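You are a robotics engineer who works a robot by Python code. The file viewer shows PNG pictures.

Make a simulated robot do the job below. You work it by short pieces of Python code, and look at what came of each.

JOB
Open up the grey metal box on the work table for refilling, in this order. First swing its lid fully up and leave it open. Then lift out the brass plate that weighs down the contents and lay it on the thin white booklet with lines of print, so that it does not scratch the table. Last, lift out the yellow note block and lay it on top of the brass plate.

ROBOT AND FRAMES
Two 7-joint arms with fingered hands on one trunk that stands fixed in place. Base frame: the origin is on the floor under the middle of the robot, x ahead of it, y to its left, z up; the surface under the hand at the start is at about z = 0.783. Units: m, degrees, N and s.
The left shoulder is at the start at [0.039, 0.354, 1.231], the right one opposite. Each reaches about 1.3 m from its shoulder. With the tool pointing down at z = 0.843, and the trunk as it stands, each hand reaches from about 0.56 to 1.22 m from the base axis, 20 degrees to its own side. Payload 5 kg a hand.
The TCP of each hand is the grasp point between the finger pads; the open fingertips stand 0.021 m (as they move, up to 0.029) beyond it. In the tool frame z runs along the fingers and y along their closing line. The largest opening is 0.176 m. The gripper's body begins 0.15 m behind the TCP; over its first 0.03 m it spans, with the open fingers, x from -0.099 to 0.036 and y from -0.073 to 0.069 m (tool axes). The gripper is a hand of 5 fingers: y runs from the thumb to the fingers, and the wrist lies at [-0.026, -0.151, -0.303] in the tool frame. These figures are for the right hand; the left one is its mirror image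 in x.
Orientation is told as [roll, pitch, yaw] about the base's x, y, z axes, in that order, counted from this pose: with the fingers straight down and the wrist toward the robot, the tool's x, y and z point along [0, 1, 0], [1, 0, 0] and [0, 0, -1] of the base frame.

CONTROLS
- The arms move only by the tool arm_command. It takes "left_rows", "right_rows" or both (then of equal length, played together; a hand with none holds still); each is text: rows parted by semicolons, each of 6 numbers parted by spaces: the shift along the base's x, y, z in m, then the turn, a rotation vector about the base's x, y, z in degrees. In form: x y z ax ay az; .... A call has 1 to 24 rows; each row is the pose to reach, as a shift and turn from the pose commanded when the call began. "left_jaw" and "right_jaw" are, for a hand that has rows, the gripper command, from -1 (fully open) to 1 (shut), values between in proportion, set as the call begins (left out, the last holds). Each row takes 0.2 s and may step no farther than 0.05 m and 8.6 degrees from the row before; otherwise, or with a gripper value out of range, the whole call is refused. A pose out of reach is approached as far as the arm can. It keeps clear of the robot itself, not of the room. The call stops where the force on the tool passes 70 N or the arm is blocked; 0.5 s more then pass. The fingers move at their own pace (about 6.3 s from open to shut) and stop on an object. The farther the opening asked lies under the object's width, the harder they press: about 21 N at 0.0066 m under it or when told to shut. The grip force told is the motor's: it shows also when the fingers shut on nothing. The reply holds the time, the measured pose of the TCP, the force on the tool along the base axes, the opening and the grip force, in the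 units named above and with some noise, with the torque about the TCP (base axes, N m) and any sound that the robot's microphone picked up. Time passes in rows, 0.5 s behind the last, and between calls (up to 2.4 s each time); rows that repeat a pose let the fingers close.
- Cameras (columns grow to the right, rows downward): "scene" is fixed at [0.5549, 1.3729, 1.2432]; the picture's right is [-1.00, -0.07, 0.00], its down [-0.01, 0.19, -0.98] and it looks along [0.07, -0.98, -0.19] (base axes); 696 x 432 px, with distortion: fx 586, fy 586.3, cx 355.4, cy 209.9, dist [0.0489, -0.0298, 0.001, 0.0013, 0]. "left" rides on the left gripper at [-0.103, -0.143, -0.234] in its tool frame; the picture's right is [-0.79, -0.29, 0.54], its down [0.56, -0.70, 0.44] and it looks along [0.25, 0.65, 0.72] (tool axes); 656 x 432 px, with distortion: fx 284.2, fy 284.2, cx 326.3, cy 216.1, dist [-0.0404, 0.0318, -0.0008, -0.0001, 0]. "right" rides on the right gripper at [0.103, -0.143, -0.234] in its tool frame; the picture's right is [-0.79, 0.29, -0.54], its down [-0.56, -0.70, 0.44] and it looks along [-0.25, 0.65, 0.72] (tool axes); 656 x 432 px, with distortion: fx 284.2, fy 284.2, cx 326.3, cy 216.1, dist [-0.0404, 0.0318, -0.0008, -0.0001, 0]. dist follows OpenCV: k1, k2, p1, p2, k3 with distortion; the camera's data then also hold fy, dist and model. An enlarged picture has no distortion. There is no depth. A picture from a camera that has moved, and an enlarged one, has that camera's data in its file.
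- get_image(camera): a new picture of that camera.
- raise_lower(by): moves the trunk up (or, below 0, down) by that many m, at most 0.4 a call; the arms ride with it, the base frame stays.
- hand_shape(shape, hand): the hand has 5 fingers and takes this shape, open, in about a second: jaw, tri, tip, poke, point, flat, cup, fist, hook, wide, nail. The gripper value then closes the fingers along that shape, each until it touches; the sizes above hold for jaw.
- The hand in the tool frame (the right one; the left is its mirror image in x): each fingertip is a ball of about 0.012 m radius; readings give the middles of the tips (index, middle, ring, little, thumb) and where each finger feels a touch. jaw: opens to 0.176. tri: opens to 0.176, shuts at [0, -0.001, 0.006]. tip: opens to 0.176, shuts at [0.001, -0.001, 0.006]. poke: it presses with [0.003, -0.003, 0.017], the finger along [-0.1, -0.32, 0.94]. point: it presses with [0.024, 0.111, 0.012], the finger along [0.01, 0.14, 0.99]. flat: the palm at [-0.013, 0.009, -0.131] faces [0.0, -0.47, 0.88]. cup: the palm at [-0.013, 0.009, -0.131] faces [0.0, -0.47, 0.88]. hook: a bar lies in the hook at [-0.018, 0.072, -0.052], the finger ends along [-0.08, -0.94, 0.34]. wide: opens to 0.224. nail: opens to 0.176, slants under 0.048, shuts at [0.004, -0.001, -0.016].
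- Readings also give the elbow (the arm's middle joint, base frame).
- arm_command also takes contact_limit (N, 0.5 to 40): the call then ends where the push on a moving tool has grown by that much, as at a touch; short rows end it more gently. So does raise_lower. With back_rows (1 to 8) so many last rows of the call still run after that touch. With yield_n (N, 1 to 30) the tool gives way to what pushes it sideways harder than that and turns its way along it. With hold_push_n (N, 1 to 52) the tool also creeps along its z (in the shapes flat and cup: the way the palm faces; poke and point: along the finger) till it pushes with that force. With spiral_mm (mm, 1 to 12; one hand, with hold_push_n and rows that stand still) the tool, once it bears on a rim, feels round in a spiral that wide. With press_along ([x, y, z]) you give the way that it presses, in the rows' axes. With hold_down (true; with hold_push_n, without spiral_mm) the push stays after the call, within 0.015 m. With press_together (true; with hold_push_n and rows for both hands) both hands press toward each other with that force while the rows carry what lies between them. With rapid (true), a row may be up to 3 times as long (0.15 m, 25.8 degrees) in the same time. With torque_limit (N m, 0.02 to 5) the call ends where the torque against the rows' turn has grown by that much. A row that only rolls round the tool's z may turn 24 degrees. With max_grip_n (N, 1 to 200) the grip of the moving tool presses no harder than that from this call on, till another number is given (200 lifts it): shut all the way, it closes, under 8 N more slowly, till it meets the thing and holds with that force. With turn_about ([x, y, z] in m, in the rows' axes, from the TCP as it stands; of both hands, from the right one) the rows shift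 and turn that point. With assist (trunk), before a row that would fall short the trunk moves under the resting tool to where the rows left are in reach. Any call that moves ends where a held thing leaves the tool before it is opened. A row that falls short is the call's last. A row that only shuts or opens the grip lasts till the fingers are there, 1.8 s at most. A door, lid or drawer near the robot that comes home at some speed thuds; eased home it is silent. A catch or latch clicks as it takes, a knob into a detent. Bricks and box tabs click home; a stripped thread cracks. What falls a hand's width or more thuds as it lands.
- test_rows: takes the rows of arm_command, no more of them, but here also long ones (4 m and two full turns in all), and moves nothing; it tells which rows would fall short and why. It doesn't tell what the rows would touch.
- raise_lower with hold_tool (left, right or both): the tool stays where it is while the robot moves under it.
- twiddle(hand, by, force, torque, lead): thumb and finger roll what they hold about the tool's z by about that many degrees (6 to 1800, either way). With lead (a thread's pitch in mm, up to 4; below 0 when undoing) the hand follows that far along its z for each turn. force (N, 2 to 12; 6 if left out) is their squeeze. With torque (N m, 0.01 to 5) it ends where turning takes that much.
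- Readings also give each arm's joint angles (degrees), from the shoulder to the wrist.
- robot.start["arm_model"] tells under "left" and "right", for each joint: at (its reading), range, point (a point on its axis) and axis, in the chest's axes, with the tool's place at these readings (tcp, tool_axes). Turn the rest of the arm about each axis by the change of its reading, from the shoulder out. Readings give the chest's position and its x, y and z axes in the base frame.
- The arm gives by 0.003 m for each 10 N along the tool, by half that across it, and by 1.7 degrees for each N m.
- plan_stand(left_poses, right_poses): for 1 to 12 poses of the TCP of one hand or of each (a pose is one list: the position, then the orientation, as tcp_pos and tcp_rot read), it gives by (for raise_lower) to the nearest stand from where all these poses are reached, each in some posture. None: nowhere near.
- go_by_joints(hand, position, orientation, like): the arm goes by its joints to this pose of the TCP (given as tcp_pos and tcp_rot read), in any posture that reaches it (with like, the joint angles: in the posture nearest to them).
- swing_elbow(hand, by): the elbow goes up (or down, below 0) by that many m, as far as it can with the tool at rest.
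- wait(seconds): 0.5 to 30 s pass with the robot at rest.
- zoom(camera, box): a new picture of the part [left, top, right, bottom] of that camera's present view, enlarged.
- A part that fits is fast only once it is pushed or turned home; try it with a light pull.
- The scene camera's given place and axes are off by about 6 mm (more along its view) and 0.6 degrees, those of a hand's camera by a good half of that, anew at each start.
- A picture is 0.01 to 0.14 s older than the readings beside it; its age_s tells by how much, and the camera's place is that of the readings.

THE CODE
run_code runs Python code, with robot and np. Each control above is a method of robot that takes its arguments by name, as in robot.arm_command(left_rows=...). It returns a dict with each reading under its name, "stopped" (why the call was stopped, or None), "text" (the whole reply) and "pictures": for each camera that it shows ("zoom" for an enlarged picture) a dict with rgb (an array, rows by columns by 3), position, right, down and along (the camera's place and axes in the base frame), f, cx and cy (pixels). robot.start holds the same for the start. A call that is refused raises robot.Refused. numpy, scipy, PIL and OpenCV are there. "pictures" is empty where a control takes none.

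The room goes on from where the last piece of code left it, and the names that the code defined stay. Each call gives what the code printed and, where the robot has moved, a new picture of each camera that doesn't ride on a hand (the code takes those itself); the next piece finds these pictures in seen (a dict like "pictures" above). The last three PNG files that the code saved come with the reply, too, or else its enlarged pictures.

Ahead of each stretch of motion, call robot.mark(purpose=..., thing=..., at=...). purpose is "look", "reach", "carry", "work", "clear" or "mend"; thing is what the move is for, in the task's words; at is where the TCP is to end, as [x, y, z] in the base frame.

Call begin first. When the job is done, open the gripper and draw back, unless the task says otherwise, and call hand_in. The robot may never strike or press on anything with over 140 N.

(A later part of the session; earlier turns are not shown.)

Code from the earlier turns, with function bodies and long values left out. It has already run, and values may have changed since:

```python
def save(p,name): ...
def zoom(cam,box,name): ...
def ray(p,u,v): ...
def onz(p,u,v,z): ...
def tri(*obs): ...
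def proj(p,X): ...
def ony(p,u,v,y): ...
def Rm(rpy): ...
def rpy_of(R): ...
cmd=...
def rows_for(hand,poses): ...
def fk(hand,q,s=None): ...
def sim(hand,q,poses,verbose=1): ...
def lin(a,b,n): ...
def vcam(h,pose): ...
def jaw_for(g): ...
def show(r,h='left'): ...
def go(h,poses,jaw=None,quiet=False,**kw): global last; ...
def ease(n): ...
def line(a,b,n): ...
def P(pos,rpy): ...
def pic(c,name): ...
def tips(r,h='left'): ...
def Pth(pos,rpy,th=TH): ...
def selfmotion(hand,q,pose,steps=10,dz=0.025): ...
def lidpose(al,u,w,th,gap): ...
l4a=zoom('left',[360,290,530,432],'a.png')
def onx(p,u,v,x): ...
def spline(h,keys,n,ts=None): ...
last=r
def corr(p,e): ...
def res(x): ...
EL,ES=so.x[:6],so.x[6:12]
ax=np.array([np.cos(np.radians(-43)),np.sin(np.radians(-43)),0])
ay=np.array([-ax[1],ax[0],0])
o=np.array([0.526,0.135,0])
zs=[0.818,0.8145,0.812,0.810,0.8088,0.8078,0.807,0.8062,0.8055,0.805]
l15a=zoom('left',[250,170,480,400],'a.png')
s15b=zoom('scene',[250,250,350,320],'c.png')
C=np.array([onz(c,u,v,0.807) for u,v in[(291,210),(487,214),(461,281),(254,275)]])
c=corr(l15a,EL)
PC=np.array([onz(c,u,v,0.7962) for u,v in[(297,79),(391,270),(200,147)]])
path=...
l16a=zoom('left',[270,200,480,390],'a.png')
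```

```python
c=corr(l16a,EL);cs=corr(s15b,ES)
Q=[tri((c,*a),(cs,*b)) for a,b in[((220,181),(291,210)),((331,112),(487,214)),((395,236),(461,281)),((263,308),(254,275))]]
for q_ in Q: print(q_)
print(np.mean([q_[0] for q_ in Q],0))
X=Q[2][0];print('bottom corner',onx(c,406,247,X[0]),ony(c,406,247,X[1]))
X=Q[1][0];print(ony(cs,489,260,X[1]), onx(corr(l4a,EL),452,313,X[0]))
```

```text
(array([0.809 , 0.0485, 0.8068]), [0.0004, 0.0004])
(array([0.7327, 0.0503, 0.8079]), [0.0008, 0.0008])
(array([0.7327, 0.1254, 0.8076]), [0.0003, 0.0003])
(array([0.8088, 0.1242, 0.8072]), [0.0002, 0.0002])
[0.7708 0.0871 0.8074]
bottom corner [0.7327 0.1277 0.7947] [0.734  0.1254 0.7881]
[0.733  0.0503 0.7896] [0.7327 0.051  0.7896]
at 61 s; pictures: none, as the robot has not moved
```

```python
G=P([0.7705,0.0865,0.8083],[0,-0.5,-90])
r=go('left',line(cmd['left'],G,10),jaw=jaw_for(0.092));print(tips(last))
```

```text
t 63.0 stopped None
   left_tcp_pos [0.7731, 0.086, 0.8099]
   left_tcp_rot [-0.3, -0.9, -90.2]
   left_ft_force [0.0, 0.5, -1.1]
   left_ft_torque [-0.01, 0.01, -0.01]
   left_finger_gap 0.0912
   left_finger_force 0.0
   left_shape tri
   left_fingertips [[-0.0147, 0.058, 0.0071], [0.0146, 0.0583, 0.0068], [0.0431, -0.0127, -0.0972], [0.0638, -0.0129, -0.1079], [0.0, -0.0611, 0.0049]]
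   left_joint angles [75.9, 30.5, -74.6, 84.2, 98.7, -64.9, -44.3]
   left_elbow [0.4675, 0.5768, 1.0991]
   left joints allow a turn about the tool's z of [130.0, -200.0]
   chest position [0.0375, 0.0013, 1.2321]
[[0.7582 0.0279 0.8038]
 [0.7875 0.0275 0.8039]
 [0.8168 0.1001 0.9067]
 [0.8375 0.1004 0.9172]
 [0.7733 0.147  0.804 ]]
at 63 s; pictures: scene
```

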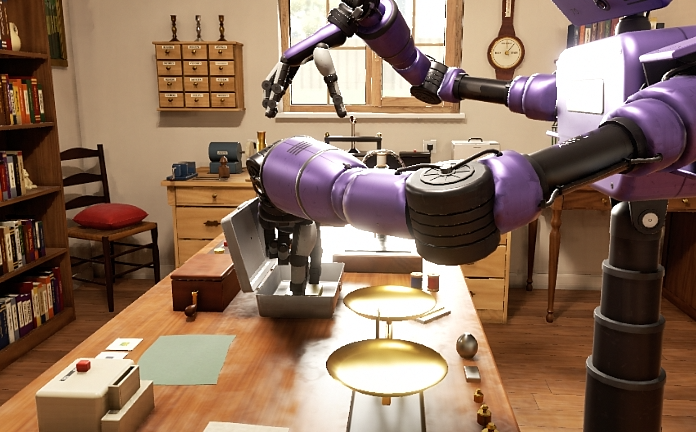

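```python
G=P([0.7700,0.0868,0.8071],[0,-0.5,-90])
r=go('left',[G]*5,jaw=jaw_for(0.068));print(tips(last))
gz=last['left_tcp_pos']
l17a=zoom('left',[270,200,480,390],'a.png')
```

```text
t 64.5 stopped None
   left_tcp_pos [0.7713, 0.0864, 0.8085]
   left_tcp_rot [-0.2, -0.8, -90.2]
   left_ft_force [-0.5, 0.0, 3.0]
   left_mean force [0.17, 0.31, 2.05]
   left_ft_torque [0.11, -0.07, 0.0]
   left_finger_gap 0.071
   left_finger_force 14.3
   left_shape tri
   left_fingertips [[-0.0155, 0.0488, 0.0076], [0.0147, 0.0489, 0.007], [0.0438, -0.0111, -0.113], [0.0632, -0.0097, -0.1228], [-0.0004, -0.0477, 0.0045]]
   left_touch [[-0.0147, 0.0392, 0.0073], [0.0144, 0.0393, 0.0055], None, None, [0.0, -0.0368, 0.0046]]
   left_joint angles [75.9, 30.6, -74.7, 84.5, 98.5, -64.8, -44.0]
   left_elbow [0.4643, 0.5775, 1.1003]
   left joints allow a turn about the tool's z of [130.0, -200.0]
   chest position [0.0373, 0.0011, 1.2321]
[[0.7556 0.0376 0.8016]
 [0.7858 0.0374 0.8021]
 [0.8155 0.0989 0.9212]
 [0.835  0.0976 0.9309]
 [0.7711 0.134  0.8033]]
at 64 s; pictures: scene, a.png
```

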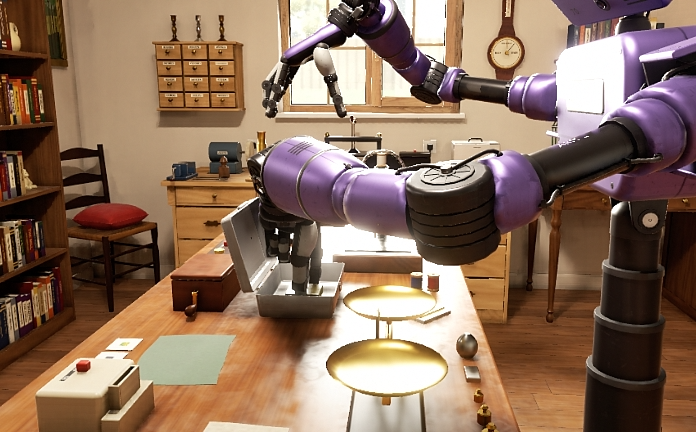

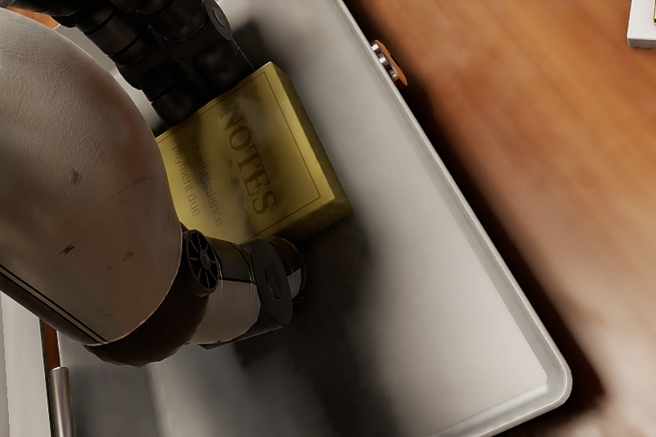

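```python
robot.mark(purpose='carry',thing='yellow note block',at=[0.527,0.134,0.817])
path=spline('left',[[0.769,0.087,0.835,0,-0.5,-90],[0.760,0.089,0.870,0,-0.5,-89],[0.715,0.097,0.884,0,-0.5,-81],[0.59,0.122,0.876,0,-0.7,-54],[0.535,0.133,0.852,0,-0.9,-44],[0.5275,0.1345,0.829,0,-1,-42.8]],23)
p0=cmd['left'];path=[(p0[0]+[0,0,0.002],p0[1])]+path
t=robot.test_rows(left_rows=rows_for('left',path));print(t['text'])
if 'every row is in reach' in t['text']:
    r=go('left',path)
    l18a=zoom('left',[250,170,480,400],'a.png')
    s18=zoom('scene',[340,240,480,340],'b.png')
```

```text
max step 0.0193 3.89
every row is in reach
left fingertips at the last pose, as now bent (base frame): [[0.554, 0.091, 0.824], [0.575, 0.113, 0.823], [0.549, 0.177, 0.942], [0.563, 0.191, 0.952], [0.493, 0.167, 0.823]]
t 69.9 stopped None
   left_tcp_pos [0.5278, 0.1347, 0.8313]
   left_tcp_rot [-0.3, -0.9, -43.2]
   left_ft_force [0.2, -0.4, -1.1]
   left_ft_torque [0.08, -0.01, 0.03]
   left_finger_gap 0.0718
   left_finger_force 13.4
   left_shape tri
   left_fingertips [[-0.0155, 0.0488, 0.0076], [0.0147, 0.0489, 0.007], [0.0441, -0.0074, -0.1154], [0.0653, -0.0102, -0.1241], [-0.0008, -0.0479, 0.0041]]
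   left_touch [[-0.0148, 0.0392, 0.0071], [0.0153, 0.0386, 0.0063], None, None, [-0.001, -0.0369, 0.0045]]
   left_joint angles [70.3, 50.9, -79.3, 139.7, 46.6, -68.5, 47.2]
   left_elbow [0.3561, 0.718, 1.0992]
   left joints allow a turn about the tool's z of [230.0, -110.0]
   chest position [0.0373, 0.0011, 1.2317]
at 70 s; pictures: scene, a.png, b.png
```

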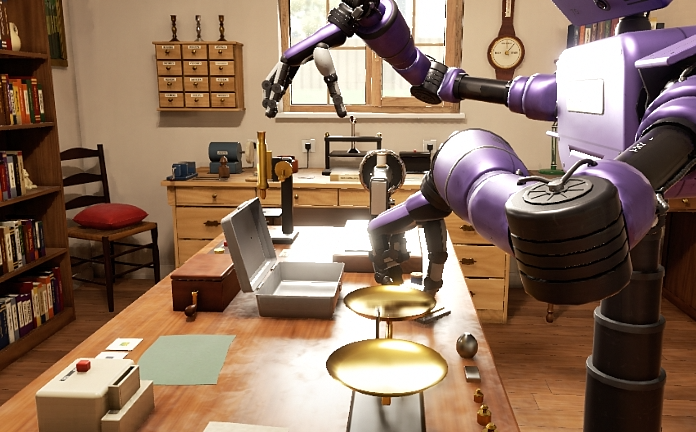

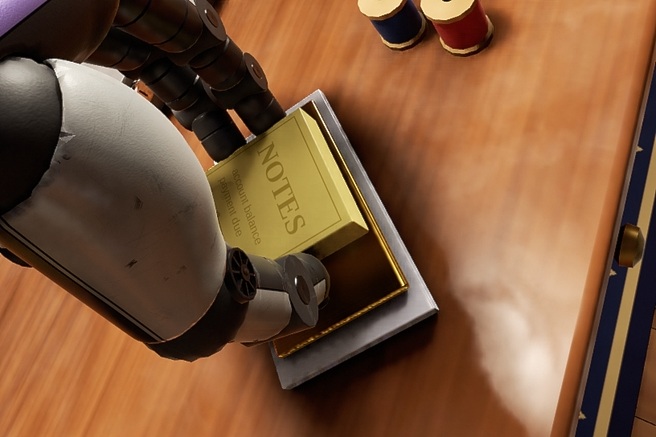

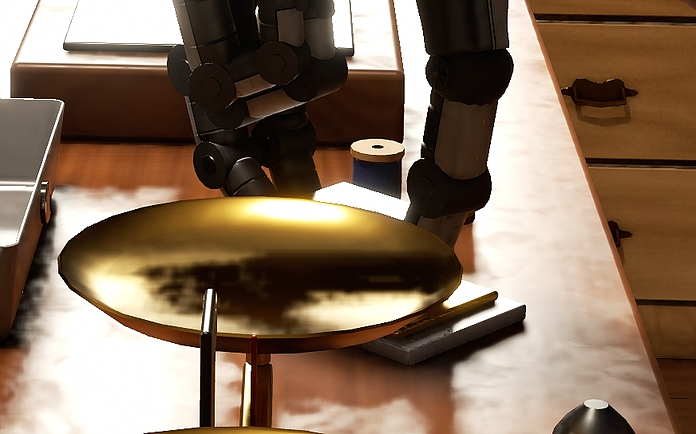

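```python
c=corr(l18a,EL);V={}
for n,u,v,z in[('kNR',300,108,.830),('kNL',353,221,.830),('pNR',312,99,.7962),('pNL',408,286,.7962),('pFL',277,354,.7962)]:
    X=onz(c,u,v,z);V[n]=np.array([(X-o)@ax,(X-o)@ay]);print(n,X,V[n])
d=(V['pNR']+V['pNL'])/2-(V['kNR']+V['kNL'])/2+[0,0.001];print(d)
d=np.clip(d,-0.004,0.004)
xy=cmd['left'][0]+d[0]*ax+d[1]*ay
zs=[0.825,0.8215,0.819,0.8175,0.8165,0.8157,0.815,0.8143,0.8136,0.813,0.812]
r=go('left',[P([xy[0],xy[1],z],[0,-0.9,-42.6]) for z in zs],contact_limit=2.5)
l19a=zoom('left',[250,170,480,400],'a.png')
s19=zoom('scene',[390,280,470,335],'b.png')
```

```text
kNR [0.5289 0.0823 0.83  ] [ 0.0381 -0.0366]
kNL [0.4746 0.133  0.83  ] [-0.0362 -0.0365]
pNR [0.5484 0.0628 0.7962] [ 0.0656 -0.0376]
pNL [0.4535 0.1497 0.7962] [-0.063  -0.0387]
pFL [0.5078 0.2062 0.7962] [-0.0618  0.0396]
[ 0.0004 -0.0006]
t 71.9 stopped stopped in row 7 (left hand): the force on the tool changed by as much as was asked; the commanded pose now lies on the row's line, as far along as the tool got
   left_tcp_pos [0.5297, 0.135, 0.8188]
   left_tcp_rot [-0.3, -1.1, -42.9]
   left_ft_force [-0.3, 0.4, -0.1]
   left_ft_torque [0.01, 0.03, -0.02]
   left_finger_gap 0.0727
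   left_finger_force 13.5
   left_shape tri
   left_fingertips [[-0.0155, 0.0488, 0.0076], [0.0149, 0.0497, 0.0061], [0.0441, -0.0074, -0.1154], [0.0653, -0.0102, -0.1241], [-0.0002, -0.049, 0.0052]]
   left_touch [[-0.0158, 0.039, 0.0074], [0.0142, 0.0393, 0.0061], None, None, [0.0002, -0.0375, 0.0045]]
   left_joint angles [69.9, 50.8, -80.6, 139.4, 44.7, -67.8, 48.0]
   left_elbow [0.3515, 0.7167, 1.0959]
   left joints allow a turn about the tool's z of [230.0, -110.0]
   chest position [0.0359, 0.0007, 1.2328]
at 72 s; pictures: scene, a.png, b.png
```

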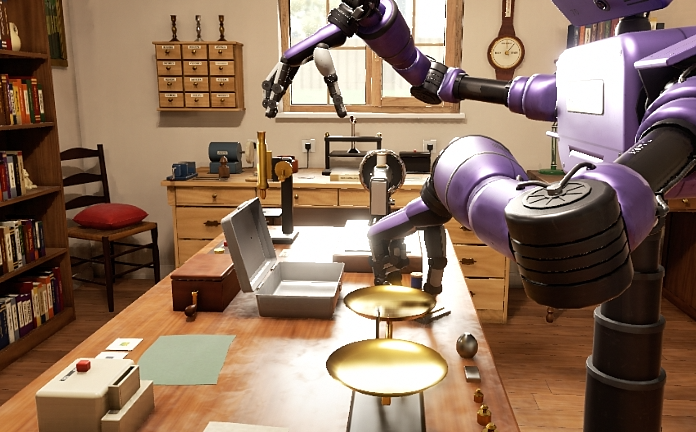

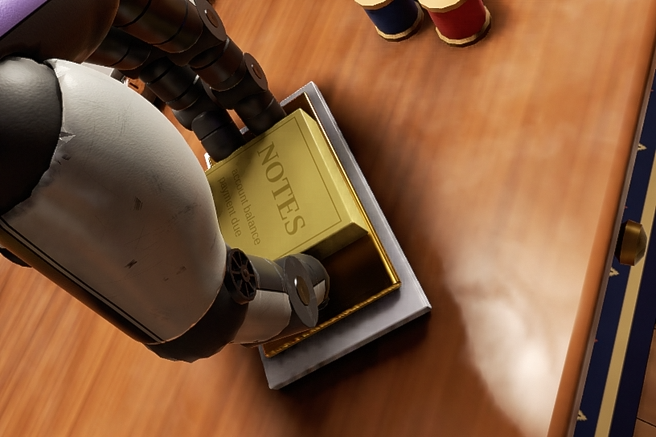

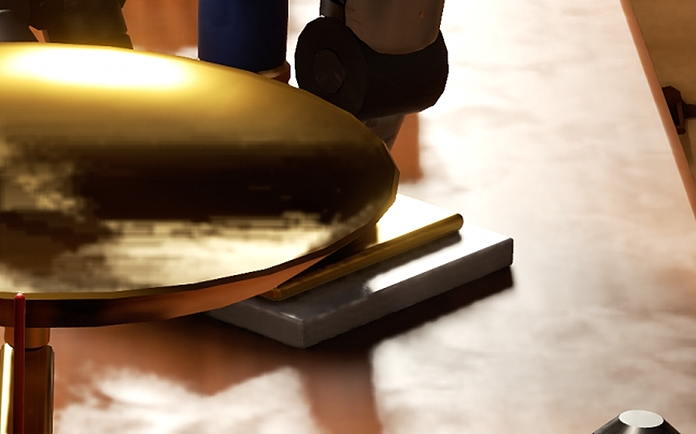

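```python
robot.mark(purpose='clear',thing='yellow note block',at=[0.565,0.15,0.99])
r=go('left',[cmd['left']]*2,jaw=jaw_for(0.105),quiet=True);print(r['left_finger_gap'],r['stopped'])
rp=list(rpy_of(cmd['left'][1]));p=cmd['left'][0]
path=spline('left',[[p[0]+0.001,p[1],0.86]+rp,[0.565,0.15,0.99]+rp],10)
t=robot.test_rows(left_rows=rows_for('left',path));print(t['text'])
if 'every row is in reach' in t['text'] and r['left_finger_gap']>0.088:
    r=go('left',path,jaw=-1)
l20=pic('left','l.png')
l20a=zoom('left',[350,240,520,400],'a.png')
s20=zoom('scene',[160,180,480,350],'b.png')
```

```text
0.1038 None
max step 0.0232 0.0
every row is in reach
left fingertips at the last pose, as now bent (base frame): [[0.601, 0.095, 0.983], [0.622, 0.116, 0.984], [0.583, 0.192, 1.085], [0.595, 0.208, 1.096], [0.514, 0.194, 0.982]]
t 76.3 stopped None
   left_tcp_pos [0.5644, 0.1496, 0.9879]
   left_tcp_rot [-0.3, -1.0, -42.8]
   left_ft_force [-0.4, -0.3, 0.6]
   left_ft_torque [-0.01, 0.03, 0.01]
   left_finger_gap 0.1699
   left_finger_force 0.0
   left_shape tri
   left_fingertips [[-0.0152, 0.0998, 0.006], [0.0154, 0.0993, 0.0072], [0.0438, -0.0129, -0.0963], [0.0639, -0.0144, -0.1077], [0.0, -0.1008, 0.0039]]
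   left_joint angles [85.0, 51.0, -70.0, 136.8, 69.2, -74.2, 43.1]
   left_elbow [0.3778, 0.7192, 1.1879]
   left joints allow a turn about the tool's z of [220.0, -120.0]
   chest position [0.0361, 0.0007, 1.2325]
at 76 s; pictures: scene, l.png, a.png, b.png
```

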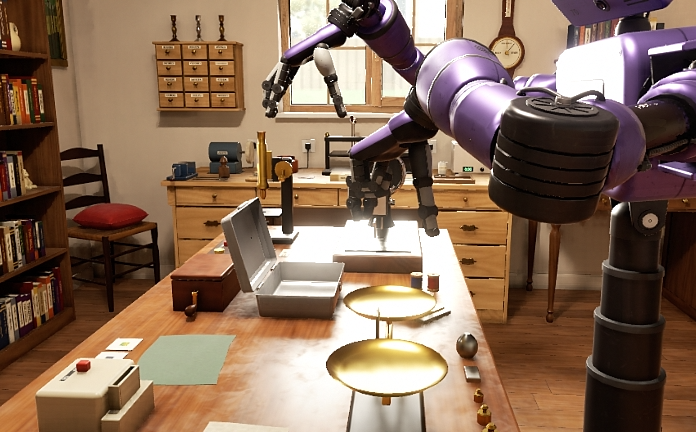

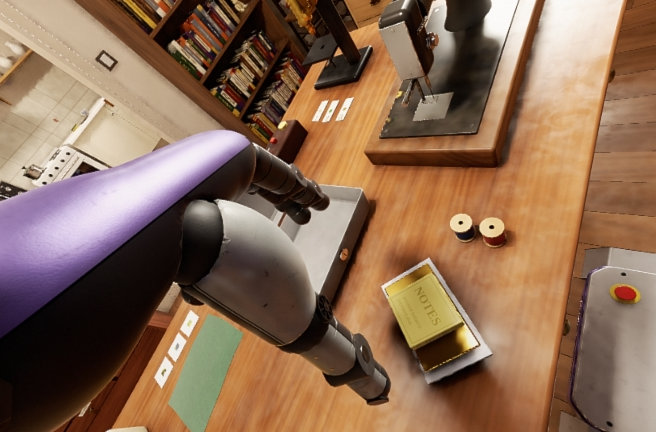

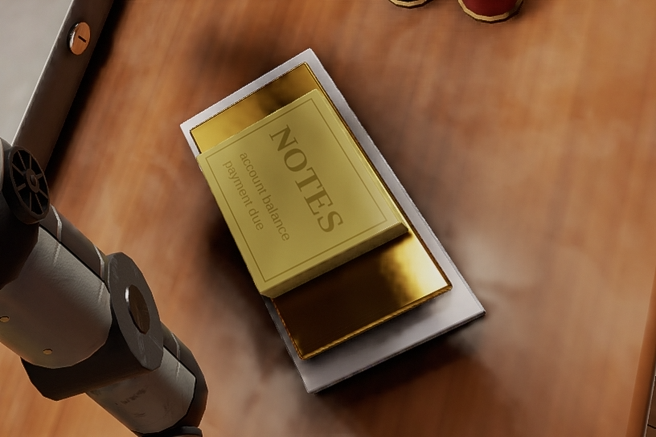

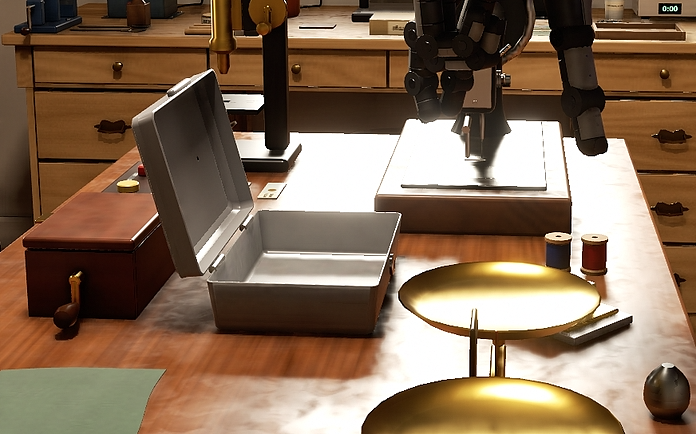

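Request:
hand_in()

```text
Handed in.
```

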